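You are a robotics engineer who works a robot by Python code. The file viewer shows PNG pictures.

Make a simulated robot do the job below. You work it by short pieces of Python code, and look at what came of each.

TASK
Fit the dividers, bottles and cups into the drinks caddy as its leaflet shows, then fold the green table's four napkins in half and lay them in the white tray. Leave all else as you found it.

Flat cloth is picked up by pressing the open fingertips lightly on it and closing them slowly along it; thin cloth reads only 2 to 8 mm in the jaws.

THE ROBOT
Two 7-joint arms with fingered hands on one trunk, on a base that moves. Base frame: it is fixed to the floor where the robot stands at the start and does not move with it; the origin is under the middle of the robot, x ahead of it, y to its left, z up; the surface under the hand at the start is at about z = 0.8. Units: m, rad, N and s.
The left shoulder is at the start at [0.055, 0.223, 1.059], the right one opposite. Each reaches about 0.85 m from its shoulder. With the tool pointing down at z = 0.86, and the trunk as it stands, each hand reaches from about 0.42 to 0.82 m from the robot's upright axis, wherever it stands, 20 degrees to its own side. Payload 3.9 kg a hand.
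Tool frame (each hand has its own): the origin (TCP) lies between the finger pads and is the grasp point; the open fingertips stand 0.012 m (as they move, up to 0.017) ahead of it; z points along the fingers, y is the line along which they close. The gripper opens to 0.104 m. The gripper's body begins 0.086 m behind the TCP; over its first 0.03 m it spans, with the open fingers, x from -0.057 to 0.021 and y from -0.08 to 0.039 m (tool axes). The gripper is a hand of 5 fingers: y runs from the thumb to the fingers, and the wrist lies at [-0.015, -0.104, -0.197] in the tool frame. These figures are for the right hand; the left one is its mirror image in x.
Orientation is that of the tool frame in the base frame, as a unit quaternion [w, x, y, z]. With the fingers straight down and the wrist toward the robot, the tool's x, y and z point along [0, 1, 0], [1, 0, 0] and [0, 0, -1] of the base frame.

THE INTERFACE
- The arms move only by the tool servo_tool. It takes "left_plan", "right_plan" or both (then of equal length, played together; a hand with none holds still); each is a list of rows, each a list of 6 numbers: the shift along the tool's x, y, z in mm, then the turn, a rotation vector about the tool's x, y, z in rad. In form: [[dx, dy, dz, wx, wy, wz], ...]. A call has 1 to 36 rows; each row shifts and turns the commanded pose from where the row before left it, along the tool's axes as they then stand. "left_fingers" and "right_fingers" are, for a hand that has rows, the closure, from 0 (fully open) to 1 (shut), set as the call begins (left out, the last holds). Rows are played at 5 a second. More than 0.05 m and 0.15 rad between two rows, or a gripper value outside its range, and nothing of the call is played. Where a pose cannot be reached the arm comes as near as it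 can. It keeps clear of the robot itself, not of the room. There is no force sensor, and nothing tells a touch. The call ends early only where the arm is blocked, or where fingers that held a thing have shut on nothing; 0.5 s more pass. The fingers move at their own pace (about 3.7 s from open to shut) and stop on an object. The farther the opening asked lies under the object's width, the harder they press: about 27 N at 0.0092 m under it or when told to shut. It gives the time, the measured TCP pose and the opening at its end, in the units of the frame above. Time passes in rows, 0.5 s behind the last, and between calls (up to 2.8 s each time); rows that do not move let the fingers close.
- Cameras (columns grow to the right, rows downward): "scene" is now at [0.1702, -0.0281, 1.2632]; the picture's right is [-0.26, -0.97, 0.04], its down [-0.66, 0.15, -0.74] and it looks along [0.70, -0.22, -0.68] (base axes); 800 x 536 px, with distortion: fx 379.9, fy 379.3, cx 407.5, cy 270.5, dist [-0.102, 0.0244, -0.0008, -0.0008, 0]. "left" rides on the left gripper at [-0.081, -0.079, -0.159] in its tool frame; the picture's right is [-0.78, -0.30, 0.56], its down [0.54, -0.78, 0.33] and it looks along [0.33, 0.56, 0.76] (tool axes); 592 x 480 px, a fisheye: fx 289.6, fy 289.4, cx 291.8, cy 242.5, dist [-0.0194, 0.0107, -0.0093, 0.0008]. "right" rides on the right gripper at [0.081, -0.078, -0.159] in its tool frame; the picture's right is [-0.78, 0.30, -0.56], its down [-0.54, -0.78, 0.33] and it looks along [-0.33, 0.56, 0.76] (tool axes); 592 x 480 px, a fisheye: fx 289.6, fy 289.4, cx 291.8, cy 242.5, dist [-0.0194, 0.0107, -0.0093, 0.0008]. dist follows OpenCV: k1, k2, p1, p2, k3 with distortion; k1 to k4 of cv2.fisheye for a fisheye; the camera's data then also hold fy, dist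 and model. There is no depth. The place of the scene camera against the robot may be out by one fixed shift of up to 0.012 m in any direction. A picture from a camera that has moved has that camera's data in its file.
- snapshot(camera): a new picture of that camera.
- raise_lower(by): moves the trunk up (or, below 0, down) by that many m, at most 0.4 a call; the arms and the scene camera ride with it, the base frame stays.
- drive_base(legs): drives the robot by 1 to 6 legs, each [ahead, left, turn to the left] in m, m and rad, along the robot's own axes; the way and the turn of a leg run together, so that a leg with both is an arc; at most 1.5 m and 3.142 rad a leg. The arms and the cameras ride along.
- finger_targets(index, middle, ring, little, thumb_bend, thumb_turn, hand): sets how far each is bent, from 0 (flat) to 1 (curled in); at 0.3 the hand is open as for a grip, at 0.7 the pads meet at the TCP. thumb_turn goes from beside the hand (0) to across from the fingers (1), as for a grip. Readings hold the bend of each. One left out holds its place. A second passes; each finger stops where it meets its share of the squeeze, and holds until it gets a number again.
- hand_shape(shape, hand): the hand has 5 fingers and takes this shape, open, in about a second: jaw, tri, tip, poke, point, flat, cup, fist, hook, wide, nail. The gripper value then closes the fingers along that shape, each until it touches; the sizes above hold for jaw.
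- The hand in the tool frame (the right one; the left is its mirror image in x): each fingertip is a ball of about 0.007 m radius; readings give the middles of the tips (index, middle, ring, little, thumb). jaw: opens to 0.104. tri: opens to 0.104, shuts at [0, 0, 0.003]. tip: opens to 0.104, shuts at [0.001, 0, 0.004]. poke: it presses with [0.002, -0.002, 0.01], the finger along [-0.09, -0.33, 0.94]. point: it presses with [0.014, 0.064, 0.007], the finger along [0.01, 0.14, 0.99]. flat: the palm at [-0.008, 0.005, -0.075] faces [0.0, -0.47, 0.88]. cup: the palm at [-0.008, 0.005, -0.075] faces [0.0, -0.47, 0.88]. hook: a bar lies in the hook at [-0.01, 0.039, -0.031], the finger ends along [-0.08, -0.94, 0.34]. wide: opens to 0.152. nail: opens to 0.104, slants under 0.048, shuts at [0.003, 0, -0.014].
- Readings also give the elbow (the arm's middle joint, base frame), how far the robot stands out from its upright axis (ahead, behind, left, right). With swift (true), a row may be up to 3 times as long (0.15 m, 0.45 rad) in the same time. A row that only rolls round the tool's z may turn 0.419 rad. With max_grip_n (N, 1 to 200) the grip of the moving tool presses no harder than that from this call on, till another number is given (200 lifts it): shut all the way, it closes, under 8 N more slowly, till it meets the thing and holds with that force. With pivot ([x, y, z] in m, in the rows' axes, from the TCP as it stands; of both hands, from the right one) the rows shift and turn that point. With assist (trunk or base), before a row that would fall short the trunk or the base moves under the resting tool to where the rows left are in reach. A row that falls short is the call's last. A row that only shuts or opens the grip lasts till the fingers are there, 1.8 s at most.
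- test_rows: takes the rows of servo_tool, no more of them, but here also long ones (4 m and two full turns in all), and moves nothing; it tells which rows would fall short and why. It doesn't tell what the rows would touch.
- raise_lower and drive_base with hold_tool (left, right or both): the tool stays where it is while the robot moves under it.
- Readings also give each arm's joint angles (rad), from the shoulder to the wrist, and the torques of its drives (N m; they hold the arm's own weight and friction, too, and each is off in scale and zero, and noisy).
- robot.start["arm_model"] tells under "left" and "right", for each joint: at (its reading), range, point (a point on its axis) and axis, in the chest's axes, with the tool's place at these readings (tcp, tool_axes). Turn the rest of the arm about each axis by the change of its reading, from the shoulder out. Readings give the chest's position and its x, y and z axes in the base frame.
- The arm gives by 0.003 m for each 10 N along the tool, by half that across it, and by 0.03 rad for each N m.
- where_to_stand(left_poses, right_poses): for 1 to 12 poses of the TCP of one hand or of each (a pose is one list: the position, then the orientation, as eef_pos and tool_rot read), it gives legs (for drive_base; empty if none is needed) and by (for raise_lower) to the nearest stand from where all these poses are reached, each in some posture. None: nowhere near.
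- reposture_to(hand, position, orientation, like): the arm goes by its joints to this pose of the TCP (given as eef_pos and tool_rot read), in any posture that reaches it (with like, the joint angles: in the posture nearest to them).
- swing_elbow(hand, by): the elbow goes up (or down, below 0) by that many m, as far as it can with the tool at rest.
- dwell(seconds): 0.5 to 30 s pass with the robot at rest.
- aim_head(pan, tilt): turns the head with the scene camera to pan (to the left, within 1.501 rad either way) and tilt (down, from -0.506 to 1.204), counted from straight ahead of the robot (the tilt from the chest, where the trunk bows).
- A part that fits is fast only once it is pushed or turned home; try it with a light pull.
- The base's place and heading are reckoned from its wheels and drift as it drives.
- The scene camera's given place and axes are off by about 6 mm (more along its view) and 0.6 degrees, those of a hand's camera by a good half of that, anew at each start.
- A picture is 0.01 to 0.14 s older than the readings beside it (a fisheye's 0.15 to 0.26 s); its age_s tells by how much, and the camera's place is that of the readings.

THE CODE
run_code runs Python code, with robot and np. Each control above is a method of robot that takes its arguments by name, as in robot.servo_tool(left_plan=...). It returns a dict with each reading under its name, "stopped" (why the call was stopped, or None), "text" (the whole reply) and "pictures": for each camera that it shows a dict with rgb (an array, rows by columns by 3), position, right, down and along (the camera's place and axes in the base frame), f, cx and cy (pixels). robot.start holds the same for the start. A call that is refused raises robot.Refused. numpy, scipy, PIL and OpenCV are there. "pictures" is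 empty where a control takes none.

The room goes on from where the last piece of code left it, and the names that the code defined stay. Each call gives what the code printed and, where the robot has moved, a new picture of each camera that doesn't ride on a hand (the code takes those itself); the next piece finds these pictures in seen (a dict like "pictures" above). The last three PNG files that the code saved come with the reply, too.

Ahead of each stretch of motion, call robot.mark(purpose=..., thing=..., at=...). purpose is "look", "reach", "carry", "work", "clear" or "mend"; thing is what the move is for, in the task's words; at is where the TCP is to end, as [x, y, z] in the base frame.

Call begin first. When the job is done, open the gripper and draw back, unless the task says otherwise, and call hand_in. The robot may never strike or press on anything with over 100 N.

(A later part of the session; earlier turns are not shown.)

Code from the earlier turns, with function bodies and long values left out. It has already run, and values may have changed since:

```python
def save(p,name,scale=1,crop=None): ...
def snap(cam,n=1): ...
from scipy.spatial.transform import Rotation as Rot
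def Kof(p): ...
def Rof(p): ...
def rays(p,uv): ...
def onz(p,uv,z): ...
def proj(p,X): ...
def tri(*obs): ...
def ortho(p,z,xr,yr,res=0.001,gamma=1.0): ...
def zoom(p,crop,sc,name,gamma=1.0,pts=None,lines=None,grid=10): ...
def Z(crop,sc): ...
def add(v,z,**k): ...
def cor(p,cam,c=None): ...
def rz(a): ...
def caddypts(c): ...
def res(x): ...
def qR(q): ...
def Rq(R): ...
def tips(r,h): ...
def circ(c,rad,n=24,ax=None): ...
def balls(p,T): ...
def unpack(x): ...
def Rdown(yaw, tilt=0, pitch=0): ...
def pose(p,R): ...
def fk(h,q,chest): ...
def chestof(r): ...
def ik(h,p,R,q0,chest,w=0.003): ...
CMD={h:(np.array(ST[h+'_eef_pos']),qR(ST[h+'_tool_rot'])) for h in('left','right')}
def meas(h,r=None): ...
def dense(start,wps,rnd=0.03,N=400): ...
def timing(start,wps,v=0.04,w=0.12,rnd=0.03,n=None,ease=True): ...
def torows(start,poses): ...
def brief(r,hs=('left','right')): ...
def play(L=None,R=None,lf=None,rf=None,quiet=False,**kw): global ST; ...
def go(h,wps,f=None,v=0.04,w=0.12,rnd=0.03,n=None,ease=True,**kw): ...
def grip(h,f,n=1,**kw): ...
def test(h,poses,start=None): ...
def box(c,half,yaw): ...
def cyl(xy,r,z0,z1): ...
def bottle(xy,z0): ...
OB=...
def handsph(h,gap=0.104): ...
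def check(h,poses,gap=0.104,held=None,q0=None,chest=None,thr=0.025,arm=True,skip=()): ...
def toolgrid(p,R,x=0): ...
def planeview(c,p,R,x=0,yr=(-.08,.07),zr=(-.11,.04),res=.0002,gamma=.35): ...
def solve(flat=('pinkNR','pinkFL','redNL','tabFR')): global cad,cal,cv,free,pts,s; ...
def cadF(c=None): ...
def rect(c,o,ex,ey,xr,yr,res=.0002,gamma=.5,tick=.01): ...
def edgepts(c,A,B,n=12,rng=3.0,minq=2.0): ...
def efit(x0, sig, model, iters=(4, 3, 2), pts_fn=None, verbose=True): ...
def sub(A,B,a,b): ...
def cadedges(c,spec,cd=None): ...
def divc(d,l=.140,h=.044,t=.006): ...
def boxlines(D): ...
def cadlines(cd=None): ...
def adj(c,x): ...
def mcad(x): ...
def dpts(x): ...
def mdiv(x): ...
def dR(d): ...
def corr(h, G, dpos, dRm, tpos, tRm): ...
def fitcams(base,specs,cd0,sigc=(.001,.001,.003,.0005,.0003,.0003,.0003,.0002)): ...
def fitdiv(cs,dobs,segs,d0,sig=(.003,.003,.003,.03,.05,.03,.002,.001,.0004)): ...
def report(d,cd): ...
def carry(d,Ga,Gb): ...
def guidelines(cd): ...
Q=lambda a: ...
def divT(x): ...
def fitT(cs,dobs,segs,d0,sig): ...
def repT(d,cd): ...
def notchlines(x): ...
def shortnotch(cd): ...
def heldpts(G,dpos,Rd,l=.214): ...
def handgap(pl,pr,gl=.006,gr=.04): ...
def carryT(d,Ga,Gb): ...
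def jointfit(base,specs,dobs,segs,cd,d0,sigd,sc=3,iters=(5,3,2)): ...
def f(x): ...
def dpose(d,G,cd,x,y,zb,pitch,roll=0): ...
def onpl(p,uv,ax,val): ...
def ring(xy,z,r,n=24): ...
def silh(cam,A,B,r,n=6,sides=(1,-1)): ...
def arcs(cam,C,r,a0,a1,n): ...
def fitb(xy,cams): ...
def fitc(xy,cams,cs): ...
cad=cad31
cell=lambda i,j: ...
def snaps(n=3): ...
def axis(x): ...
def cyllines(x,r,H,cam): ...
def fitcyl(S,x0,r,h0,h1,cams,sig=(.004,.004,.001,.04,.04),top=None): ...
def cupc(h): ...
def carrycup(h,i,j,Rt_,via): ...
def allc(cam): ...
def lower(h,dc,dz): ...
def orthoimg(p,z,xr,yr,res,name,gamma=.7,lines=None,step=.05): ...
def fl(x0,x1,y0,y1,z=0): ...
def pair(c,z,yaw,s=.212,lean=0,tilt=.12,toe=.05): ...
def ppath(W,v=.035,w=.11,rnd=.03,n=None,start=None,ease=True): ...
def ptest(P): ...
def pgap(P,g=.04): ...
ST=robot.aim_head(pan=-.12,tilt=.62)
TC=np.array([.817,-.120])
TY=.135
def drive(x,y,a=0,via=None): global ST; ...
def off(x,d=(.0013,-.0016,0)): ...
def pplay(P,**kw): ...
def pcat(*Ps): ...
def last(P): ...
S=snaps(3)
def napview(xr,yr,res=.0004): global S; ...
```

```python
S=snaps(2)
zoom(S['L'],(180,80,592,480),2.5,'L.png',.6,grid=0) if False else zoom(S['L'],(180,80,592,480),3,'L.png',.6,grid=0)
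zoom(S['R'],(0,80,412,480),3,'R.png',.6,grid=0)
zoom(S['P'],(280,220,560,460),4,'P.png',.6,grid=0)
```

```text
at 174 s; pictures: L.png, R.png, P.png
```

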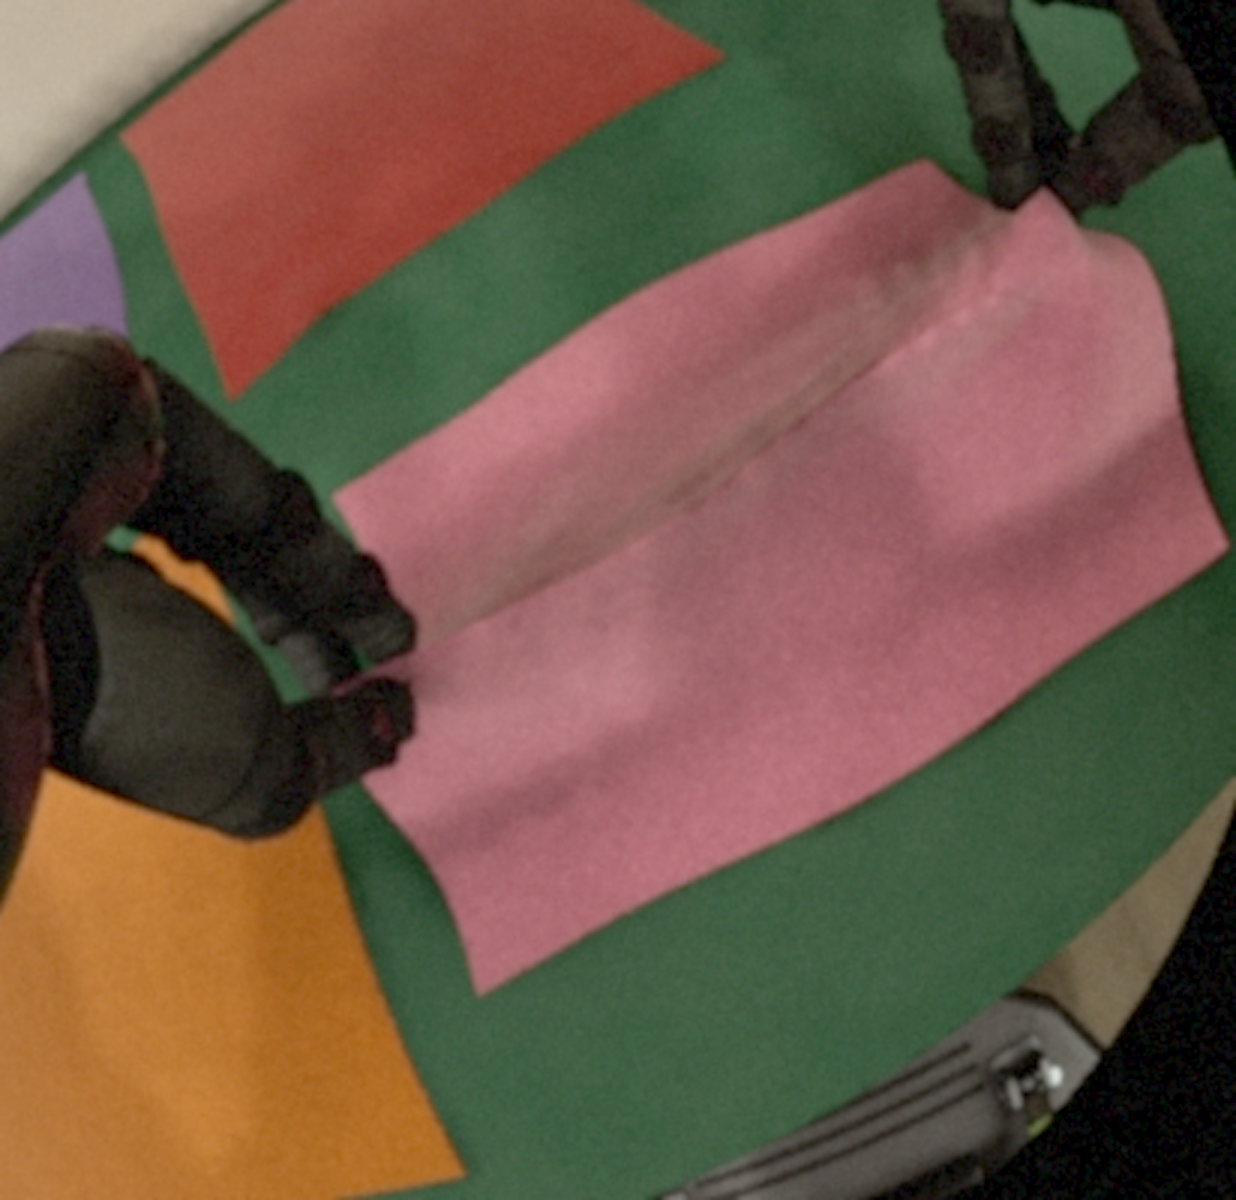

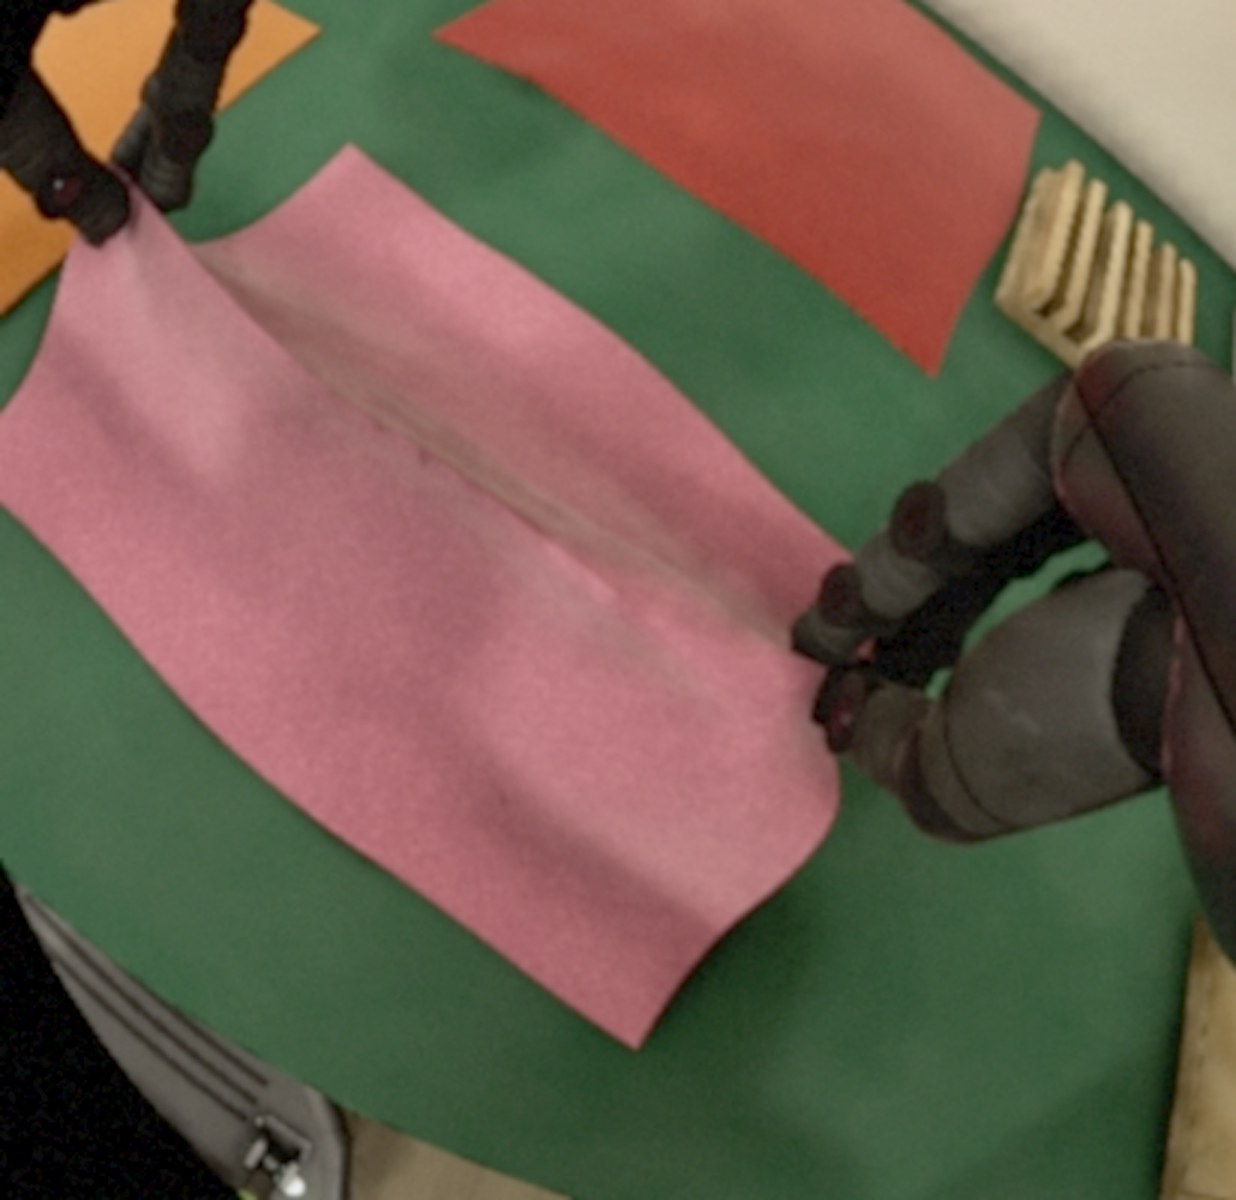

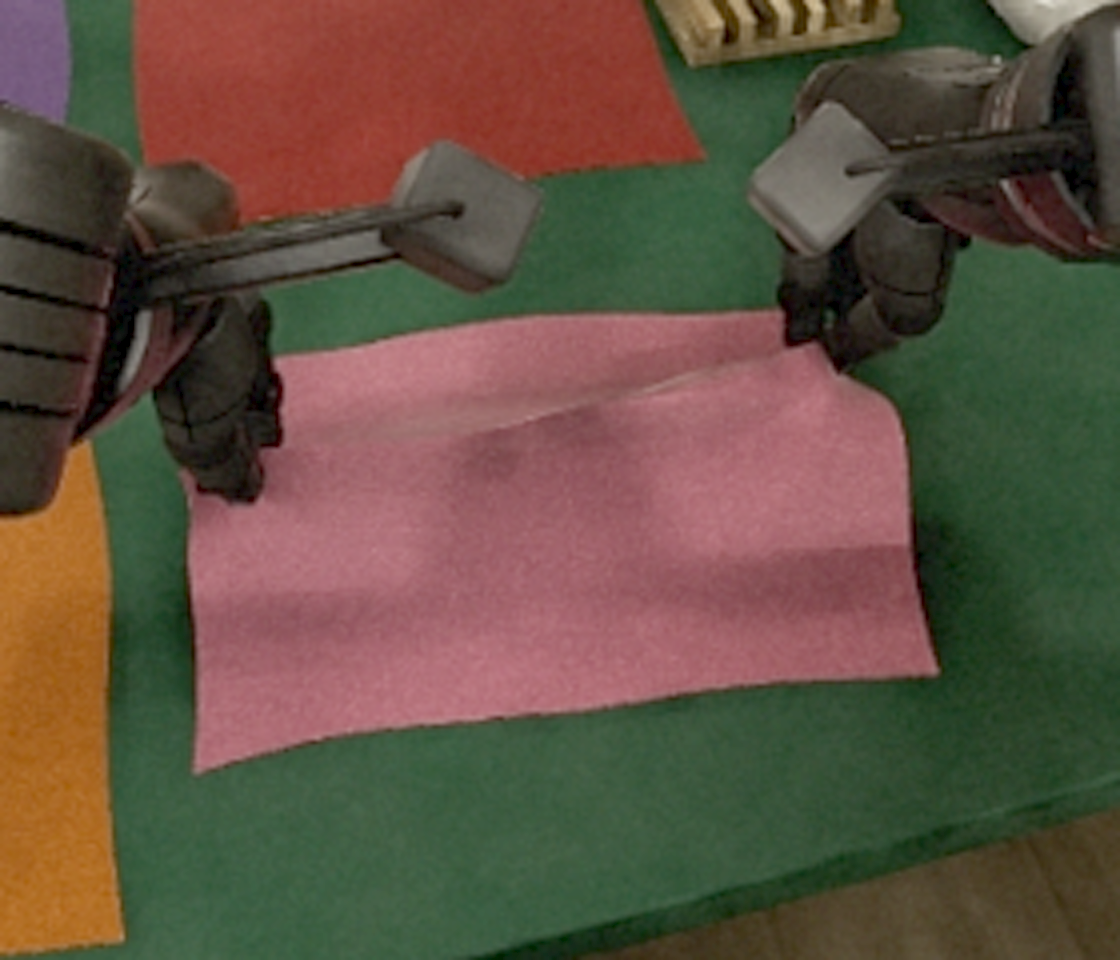

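```python
def pinch(h):
    T=tips(ST,h); return (T[0]+T[1])/4+T[4]/2
def capture(lean0=0.0):
    a,b=pinch('left'),pinch('right'); c=(a+b)/2; d=a-b; yaw=np.arctan2(-d[0],d[1]); F=rz(yaw)@Rot.from_rotvec([0,-lean0,0]).as_matrix()
    print('pinch centre',c,'yaw',round(yaw,3),'sep',np.linalg.norm(d).round(4))
    return {h:(F.T@(CMD[h][0]-c),F.T@CMD[h][1]) for h in CMD},c,yaw
def hold(K,c,z,yaw,lean):
    F=rz(yaw)@Rot.from_rotvec([0,-lean,0]).as_matrix()
    return {h:(np.array([c[0],c[1],z])+F@K[h][0],F@K[h][1]) for h in K}
K,c0,y0=capture(.03)
b=np.array(ST['robot x, y, heading'])
def tray(u,v=0): return TC+rz(TY)[:2,:2]@[u,v]
TS=np.array([.135,.01])
sh=b[:2]-TS
W=[hold(K,c0+[0,0,0],.93,y0,.1),hold(K,c0[:2]+[.04,-.01],.965,y0,.25),hold(K,b[:2]+[.69,-.115],.965,TY,.5)]
P=ppath(W,v=.028,w=.08,rnd=.04)
check('left',P['left'],gap=.005);check('right',P['right'],gap=.005);print(len(P['left']),pgap(P,.005))
W2=W+[hold(K,tray(.07)+sh,.94,TY,.5),hold(K,tray(-.05)+sh,.825,TY,.25)]
print(robot.test_rows(left_plan=torows(CMD['left'],[x['left'] for x in W2]),right_plan=torows(CMD['right'],[x['right'] for x in W2]))['text'][:300])
for h in CMD:
    q=None;st=CMD[h]
    for x in W2: q=check(h,timing(st,[x[h]]),q0=q,thr=-1); st=x[h]
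```

```text
pinch centre [0.4595 0.2998 0.8695] yaw 0.127 sep 0.2055
left 13 rows; close: {} ik err 0.0000 q [ 2.19  0.14 -2.12  1.46  0.83 -0.96  1.81] elbow [0.3434 0.6156 1.1943]
right 13 rows; close: {} ik err 0.0000 q [-0.92  2.4   0.91  1.55  0.76 -0.42  1.38] elbow [ 0.2716 -0.0687  1.1673]
13 0.0219
every row is in reach
left fingertips at the last pose, as now bent (base frame): [[0.615, 0.318, 0.826], [0.614, 0.336, 0.823], [0.595, 0.358, 0.884], [0.592, 0.369, 0.888], [0.601, 0.326, 0.822]]
right fingertips at the last pose, as now bent (base frame): [[0.64, 0.134, 0.827], [0.637, 0.114, 0.8
left 2 rows; close: {} ik err 0.0000 q [ 2.37  0.44 -2.04  2.16  1.17 -1.14  1.92] elbow [0.2958 0.7091 1.2331]
left 2 rows; close: {} ik err 0.0000 q [ 2.4   0.39 -2.04  2.08  1.09 -1.16  1.91] elbow [0.2938 0.6953 1.2446]
left 7 rows; close: {} ik err 0.0000 q [ 2.19  0.14 -2.12  1.46  0.83 -0.96  1.81] elbow [0.3434 0.6156 1.1943]
left 2 rows; close: {} ik err 0.0000 q [ 2.06  0.04 -2.14  1.14  0.86 -0.81  1.68] elbow [0.3599 0.5833 1.1542]
left 6 rows; close: {} ik err 0.0000 q [ 1.99  0.09 -2.15  1.5   0.86 -0.97  1.9 ] elbow [0.3653 0.6004 1.1333]
right 2 rows; close: {} ik err 0.0000 q [-0.61  2.3   0.81  2.21  1.15 -0.83  1.38] elbow [ 0.2117 -0.0937  1.2146]
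right 2 rows; close: {} ik err 0.0000 q [-0.6   2.27  0.83  2.14  1.04 -0.79  1.38] elbow [ 0.205  -0.1005  1.2112]
right 7 rows; close: {} ik err 0.0000 q [-0.92  2.4   0.91  1.55  0.76 -0.42  1.38] elbow [ 0.2716 -0.0688  1.1671]
right 2 rows; close: {} ik err 0.0001 q [-1.06  2.55  0.92  1.22  0.94 -0.26  1.2 ] elbow [ 0.3104 -0.0304  1.1439]
right 6 rows; close: {} ik err 0.0000 q [-1.1   2.33  0.88  1.62  0.81 -0.44  1.29] elbow [ 0.2728 -0.0861  1.119 ]
at 174 s; pictures: scene
```

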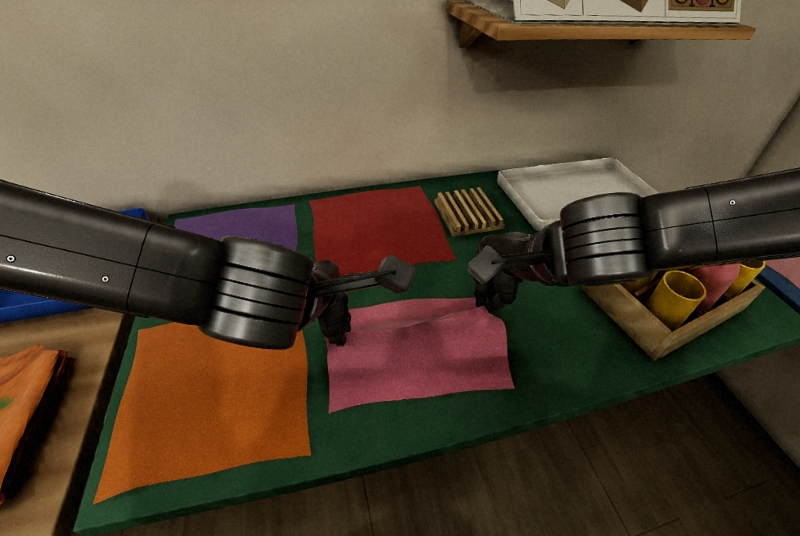

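```python
TS=np.array([.145,.02])
robot.mark(purpose='carry',thing='pink napkin',at=[float(x) for x in P['left'][-1][0]])
pplay(P)
print(ST['left_fingertips'],ST['right_fingertips'])
```

```text
left pos [0.6734 0.3489 0.9703] err mm [-1.3  2.6  1. ] rot err [0.004 0.003 0.001] gap 0.0008 elbow [0.346, 0.627, 1.185] 
   q [2.155, 0.178, -2.053, 1.487, 0.798, -1.014, 1.761] tq [18.54, 1.03, 3.89, -2.93, -1.11, -0.21, -0.09]
right pos [0.6987 0.1466 0.9708] err mm [-0.1  3.6  3.1] rot err [-0.004 -0.004  0.   ] gap 0.0 elbow [0.27, -0.067, 1.172] 
   q [-0.901, 2.409, 0.897, 1.567, 0.749, -0.428, 1.398] tq [16.29, 2.74, 7.29, -2.75, -0.58, 0.16, 0.1]
[[-0.0079, -0.0009, 0.0039], [0.0091, -0.002, 0.0025], [0.0253, -0.0058, -0.062], [0.0362, -0.0068, -0.0671], [-0.0013, -0.0161, 0.0033]] [[0.009, -0.001, 0.0026], [-0.0087, -0.0063, -0.0002], [-0.0246, -0.0039, -0.0658], [-0.0373, -0.0055, -0.0702], [0.0009, -0.0093, 0.0009]]
at 177 s; pictures: scene
```

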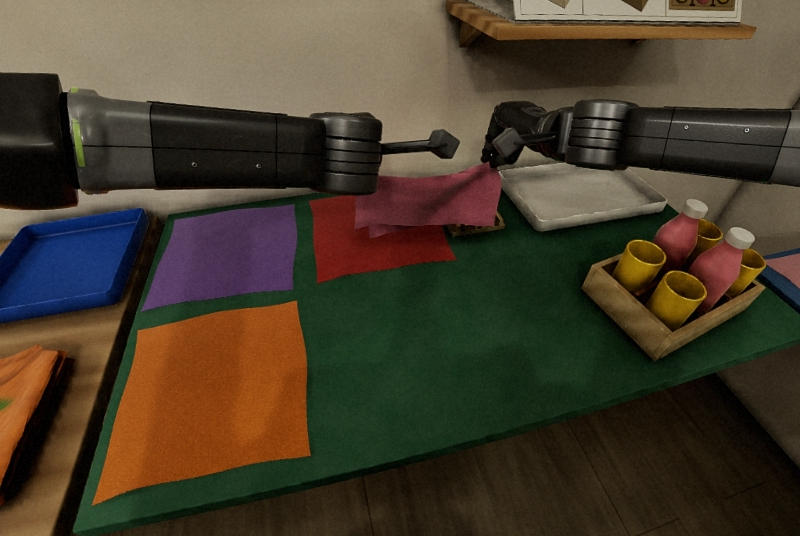

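```python
S=snaps(2)
zoom(S['L'],(180,80,592,480),3,'L.png',.6,grid=0)
zoom(S['R'],(0,80,412,480),3,'R.png',.6,grid=0)
zoom(S['P'],(300,100,600,320),4,'P.png',.6,grid=0)
```

```text
at 178 s; pictures: L.png, R.png, P.png
```

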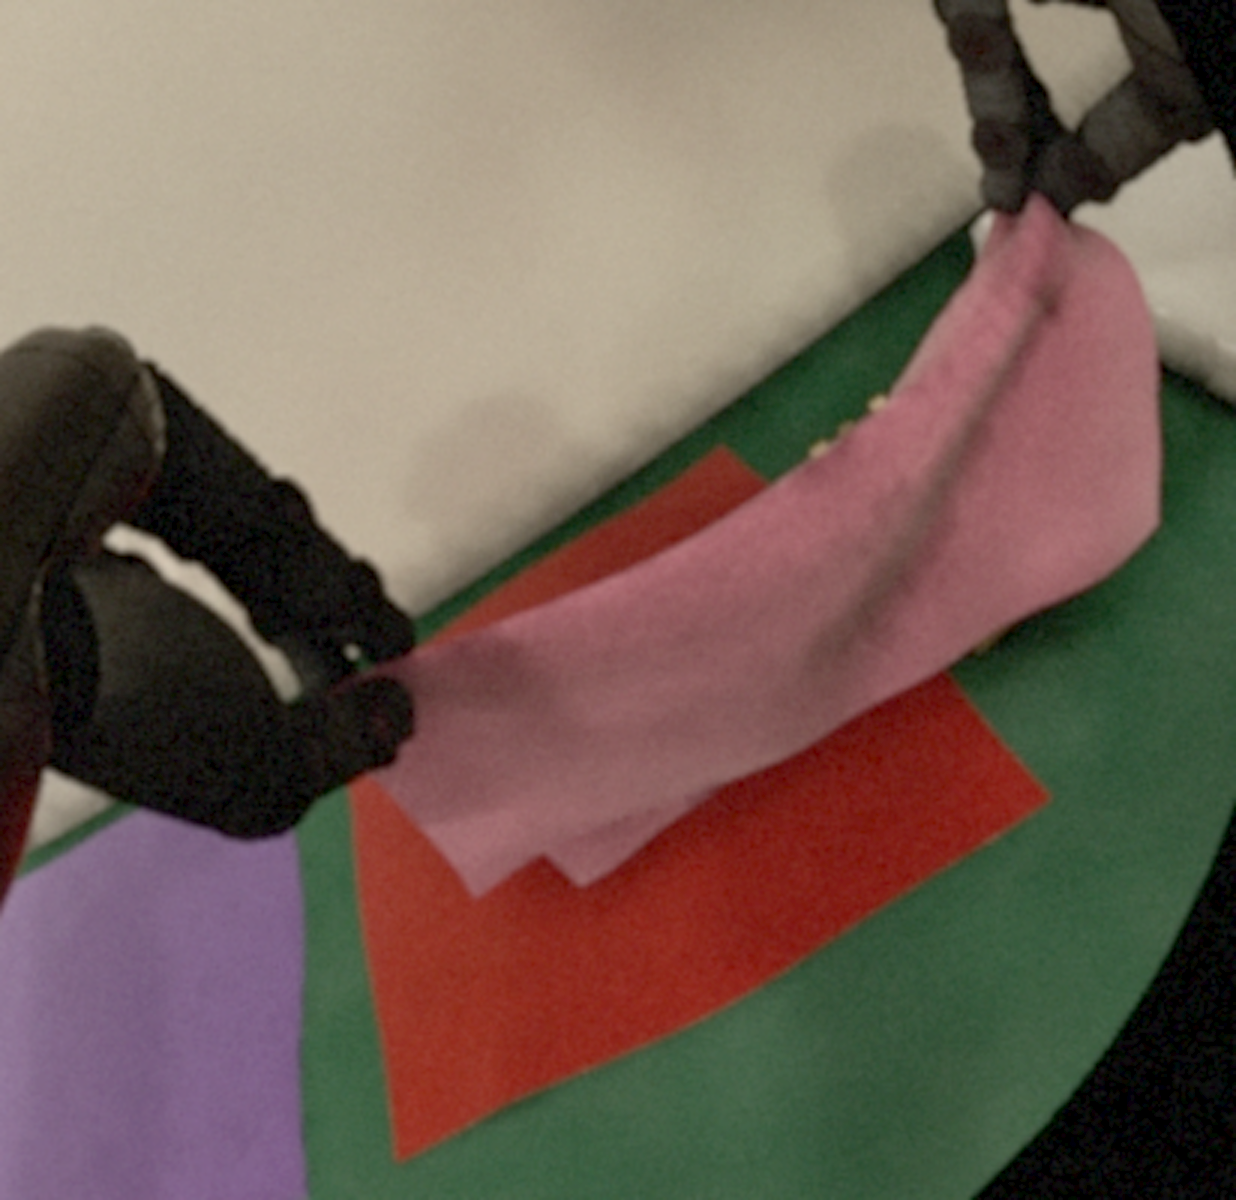

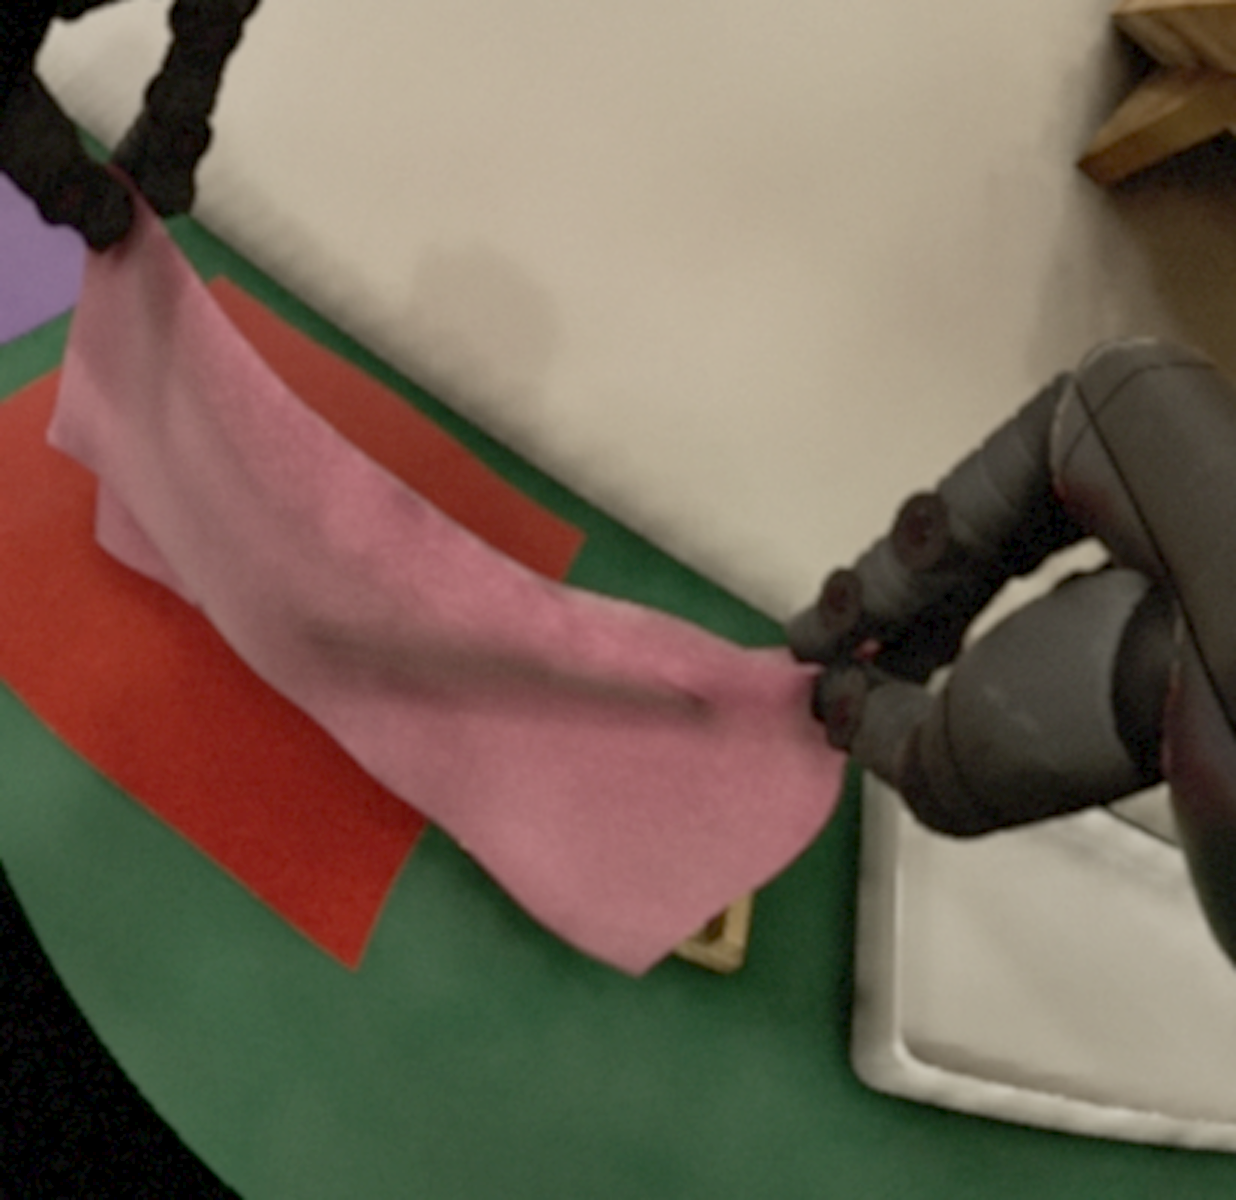

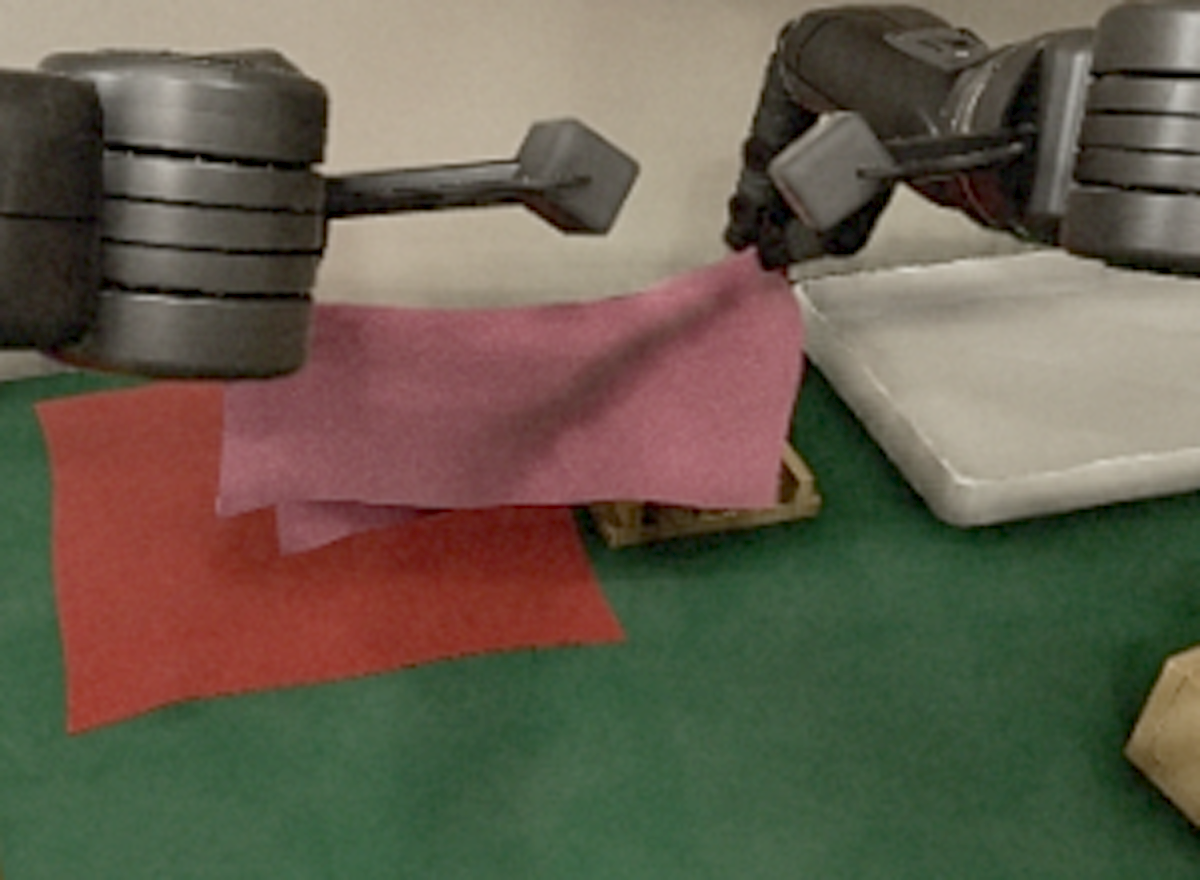

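```python
zL=Z((180,80),3);zR=Z((0,80),3);zP=Z((300,100),4)
K,c0,y0=capture(.5)
for nm,ob in dict(NL=[('L',zL(477,896)),('R',zR(49,440)),('P',zP(219,515))],FL=[('L',zL(583,887)),('R',zR(97,541)),('P',zP(282,554))],NR=[('L',zL(1158,522)),('R',zR(638,975)),('P',zP(778,507))]).items():
    X,e=tri(*[(S[a],np.array(b)) for a,b in ob]); print(nm,X,np.round((X-c0)@rz(y0),3),e)
```

```text
pinch centre [0.6803 0.2472 0.965 ] yaw 0.13 sep 0.2037
NL [0.6723 0.3774 0.8591] [ 0.009  0.13  -0.106] [array([ 0.5, -0.2]), array([ 0. , -1.4]), array([0.2, 0.6])]
FL [0.6775 0.3519 0.8313] [ 0.011  0.104 -0.134] [array([ 0.5, -0.2]), array([-0.1, -0.9]), array([0.1, 0.3])]
NR [0.6745 0.1277 0.8432] [-0.021 -0.118 -0.122] [array([0.9, 1.8]), array([ 1.9, -0.7]), array([-0.6, -0.2])]
at 178 s; pictures: none, as the robot has not moved
```

```python
robot.mark(purpose='carry',thing='pink napkin',at=[.83,0.0,.97])
drive(TS[0],TS[1])
print(ST['left_fingertips'],ST['right_fingertips'])
```

```text
None [0.1513, 0.0339, 0.012] [0.1691, 0.0316, 1.0642]
left pos [0.834 0.028 0.97 ] err mm [-1.3  2.6  1. ] rot err [0.004 0.003 0.001] gap 0.0008 elbow [0.502, 0.302, 1.185] 
   q [2.155, 0.178, -2.053, 1.487, 0.798, -1.014, 1.759] tq [19.18, 2.13, 3.67, -2.9, -1.16, -0.33, -0.12]
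right pos [ 0.8631 -0.1741  0.9697] err mm [-0.2  3.6  3.1] rot err [-0.004 -0.004  0.   ] gap 0.0 elbow [0.438, -0.394, 1.172] 
   q [-0.902, 2.407, 0.897, 1.567, 0.747, -0.428, 1.398] tq [17.26, 3.05, 7.45, -2.41, -0.58, 0.19, 0.09]
[[-0.0079, -0.0009, 0.0039], [0.0091, -0.002, 0.0025], [0.0247, -0.0061, -0.061], [0.0362, -0.0068, -0.0671], [-0.0013, -0.0161, 0.0033]] [[0.0109, -0.0015, 0.0031], [-0.0087, -0.0063, -0.0002], [-0.0246, -0.0039, -0.0658], [-0.0373, -0.0055, -0.0702], [0.0009, -0.0093, 0.0009]]
at 181 s; pictures: scene
```

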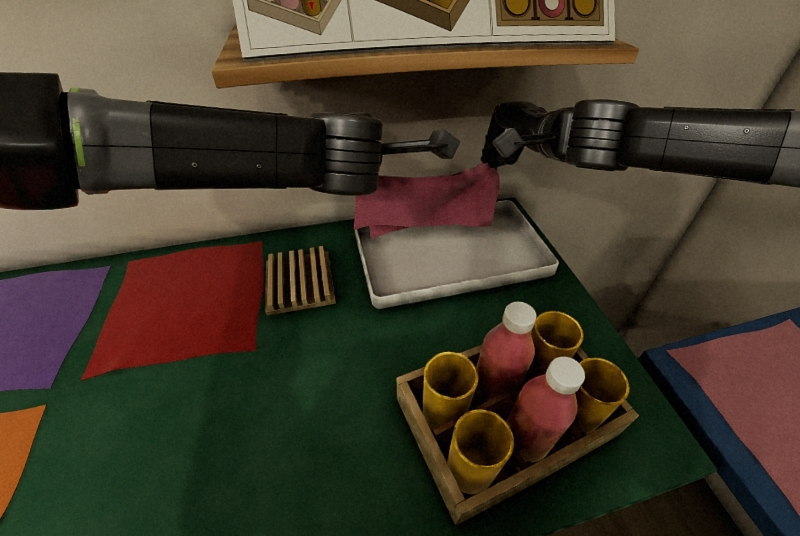

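```python
S=snaps(3)
def trayln(c=None,z=.83,a=.099,b=.1625): 
    c=TC if c is None else c
    return [[np.r_[c+rz(TY)[:2,:2]@[i*a,j*b],z] for i,j in((1,1),(1,-1),(-1,-1),(-1,1),(1,1))]]
zoom(S['L'],(180,80,592,480),3,'L.png',.6,grid=0,lines=trayln()+cadlines(cad))
zoom(S['R'],(0,80,412,480),3,'R.png',.6,grid=0,lines=trayln()+cadlines(cad))
zoom(S['P'],(300,60,640,460),3,'P.png',.6,grid=0,lines=trayln()+cadlines(cad))
K,c0,y0=capture(.5)
```

```text
pinch centre [ 0.8428 -0.0734  0.9643] yaw 0.148 sep 0.2035
at 183 s; pictures: L.png, R.png, P.png
```

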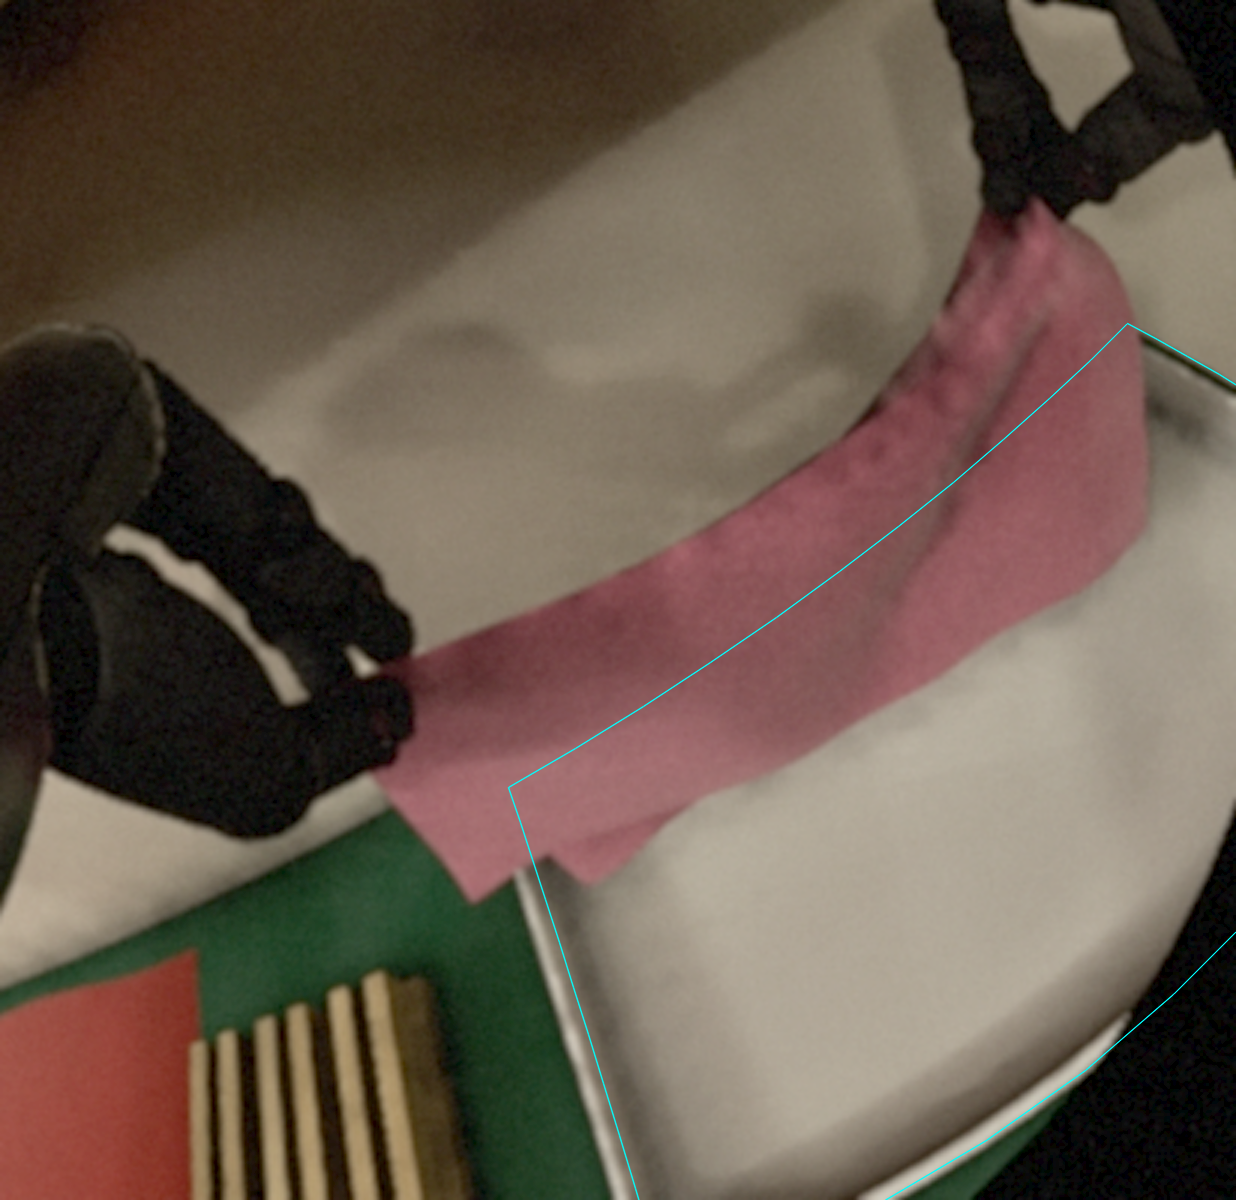

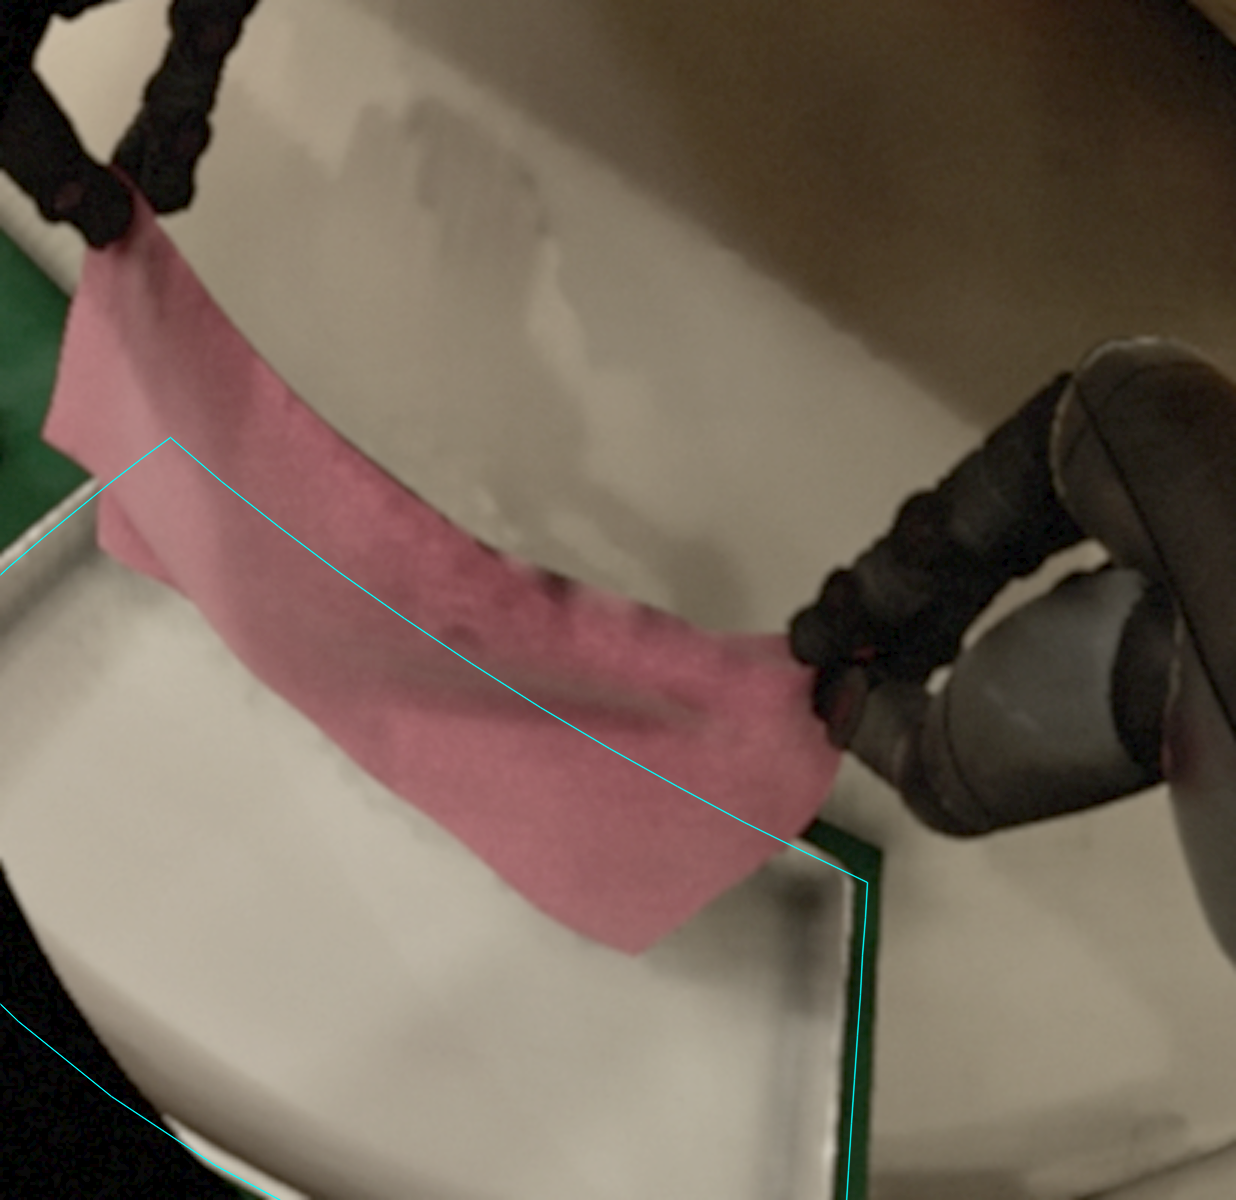

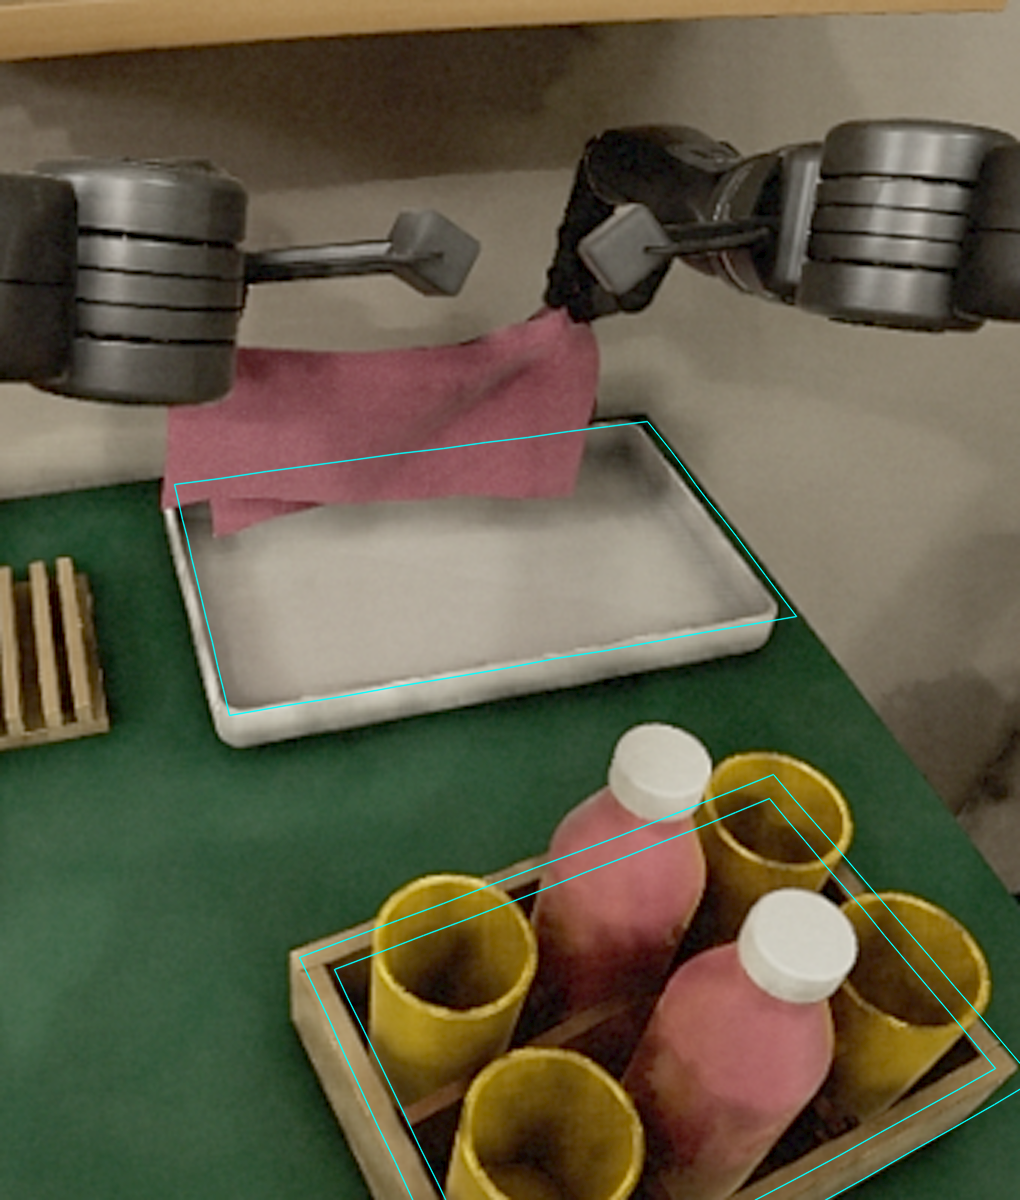

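```python
def fittray(S,keys=('P','R')):
    global TC,TY
    def m(x):
        c=x[:2]; F=rz(x[2])[:2,:2]; f=lambda u,v,z=.83:np.r_[c+F@[u,v],z]; out=[]
        for k in keys:
            out+=[(S[k],f(-.08,-.1625),f(.08,-.1625),8),(S[k],f(-.08,.1625),f(0,.1625),5)] if k=='P' else []
            if k=='P': out+=[(S[k],f(-.094,-.14,.803),f(-.094,.14,.803),12)]
        return out
    x,sd=efit([*TC,TY],[.008,.008,.02],m,(4,3,2)); TC=x[:2];TY=x[2]; print('tray',x,sd)
TC0=TC.copy();TY0=TY
fittray(S)
zoom(S['P'],(340,180,580,320),6,'P.png',.6,grid=0,lines=trayln())
def widen(K,d): return {h:(K[h][0]+[0,d/2*(1 if h=='left' else -1),0],K[h][1]) for h in K}
def laypath(K,zf,v=0,uend=-.056,hend=.028,u0=.07,L=.134):
    W0=hold(K,tray(u0,v),zf+L+.011,TY,.5)
    Wl=[hold(K,tray(u0-.028,v),zf+L-.009,TY,.44),hold(K,tray(-.002,v),zf+.083,TY,.3),hold(K,tray(uend+.014,v),zf+hend+.014,TY,.15),hold(K,tray(uend,v),zf+hend,TY,.1)]
    Pa=ppath([W0],v=.022); Pb=ppath(Wl,v=.016,w=.06,rnd=.015,start=W0)
    return pcat(Pa,Pb)
OB['tray']=lambda X:np.min([box(np.r_[tray(u,v),.816],[a,b,.014],TY)(X) for u,v,a,b in((-.0965,0,.0025,.1625),(.0965,0,.0025,.1625),(0,.16,.099,.0025),(0,-.16,.099,.0025))],0)
K2=widen(K,.008)
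P=laypath(K2,.807,v=.004)
check('left',P['left'],gap=.016,thr=.04);check('right',P['right'],gap=.016,thr=.04);print(len(P['left']),pgap(P,.005),ptest(P)[:200])
```

```text
n 25 rms 0.79
tray [ 0.8135 -0.1124  0.1445] [0.0003 0.0003 0.0027]
left 18 rows; close: {('shelf', 'wrist'): (0.0184, 4), ('shelf', 'arm'): (0.0287, 4), ('wall', 'fing'): (0.0377, 4), ('tray', 'fing'): (0.0126, 17), ('table', 'fing'): (0.0227, 17), ('table', 'thumb'): (0.0222, 17), ('tray', 'thumb'): (0.0202, 17)} ik err 0.0000 q [ 1.98  0.11 -2.03  1.5   1.05 -1.02  1.73] elbow [0.5233 0.2787 1.1319]
right 18 rows; close: {('shelf', 'wrist'): (0.0231, 4), ('shelf', 'arm'): (0.0333, 4), ('wall', 'fing'): (0.0355, 4), ('tray', 'fing'): (0.0139, 17), ('table', 'fing'): (0.0223, 17), ('table', 'thumb'): (0.0207, 17), ('tray', 'thumb'): (0.0165, 17)} ik err 0.0000 q [-0.8   2.49  0.44  1.64  1.3  -0.25  1.1 ] elbow [ 0.4394 -0.3787  1.1973]
18 0.0232 every row is in reach
left fingertips at the last pose, as now bent (base frame): [[0.749, -0.018, 0.835], [0.747, -0.001, 0.834], [0.736, 0.021, 0.895], [0.734, 0.033, 0.9], [0.733, -0.012, 0.833]]
r
at 186 s; pictures: scene, P.png
```

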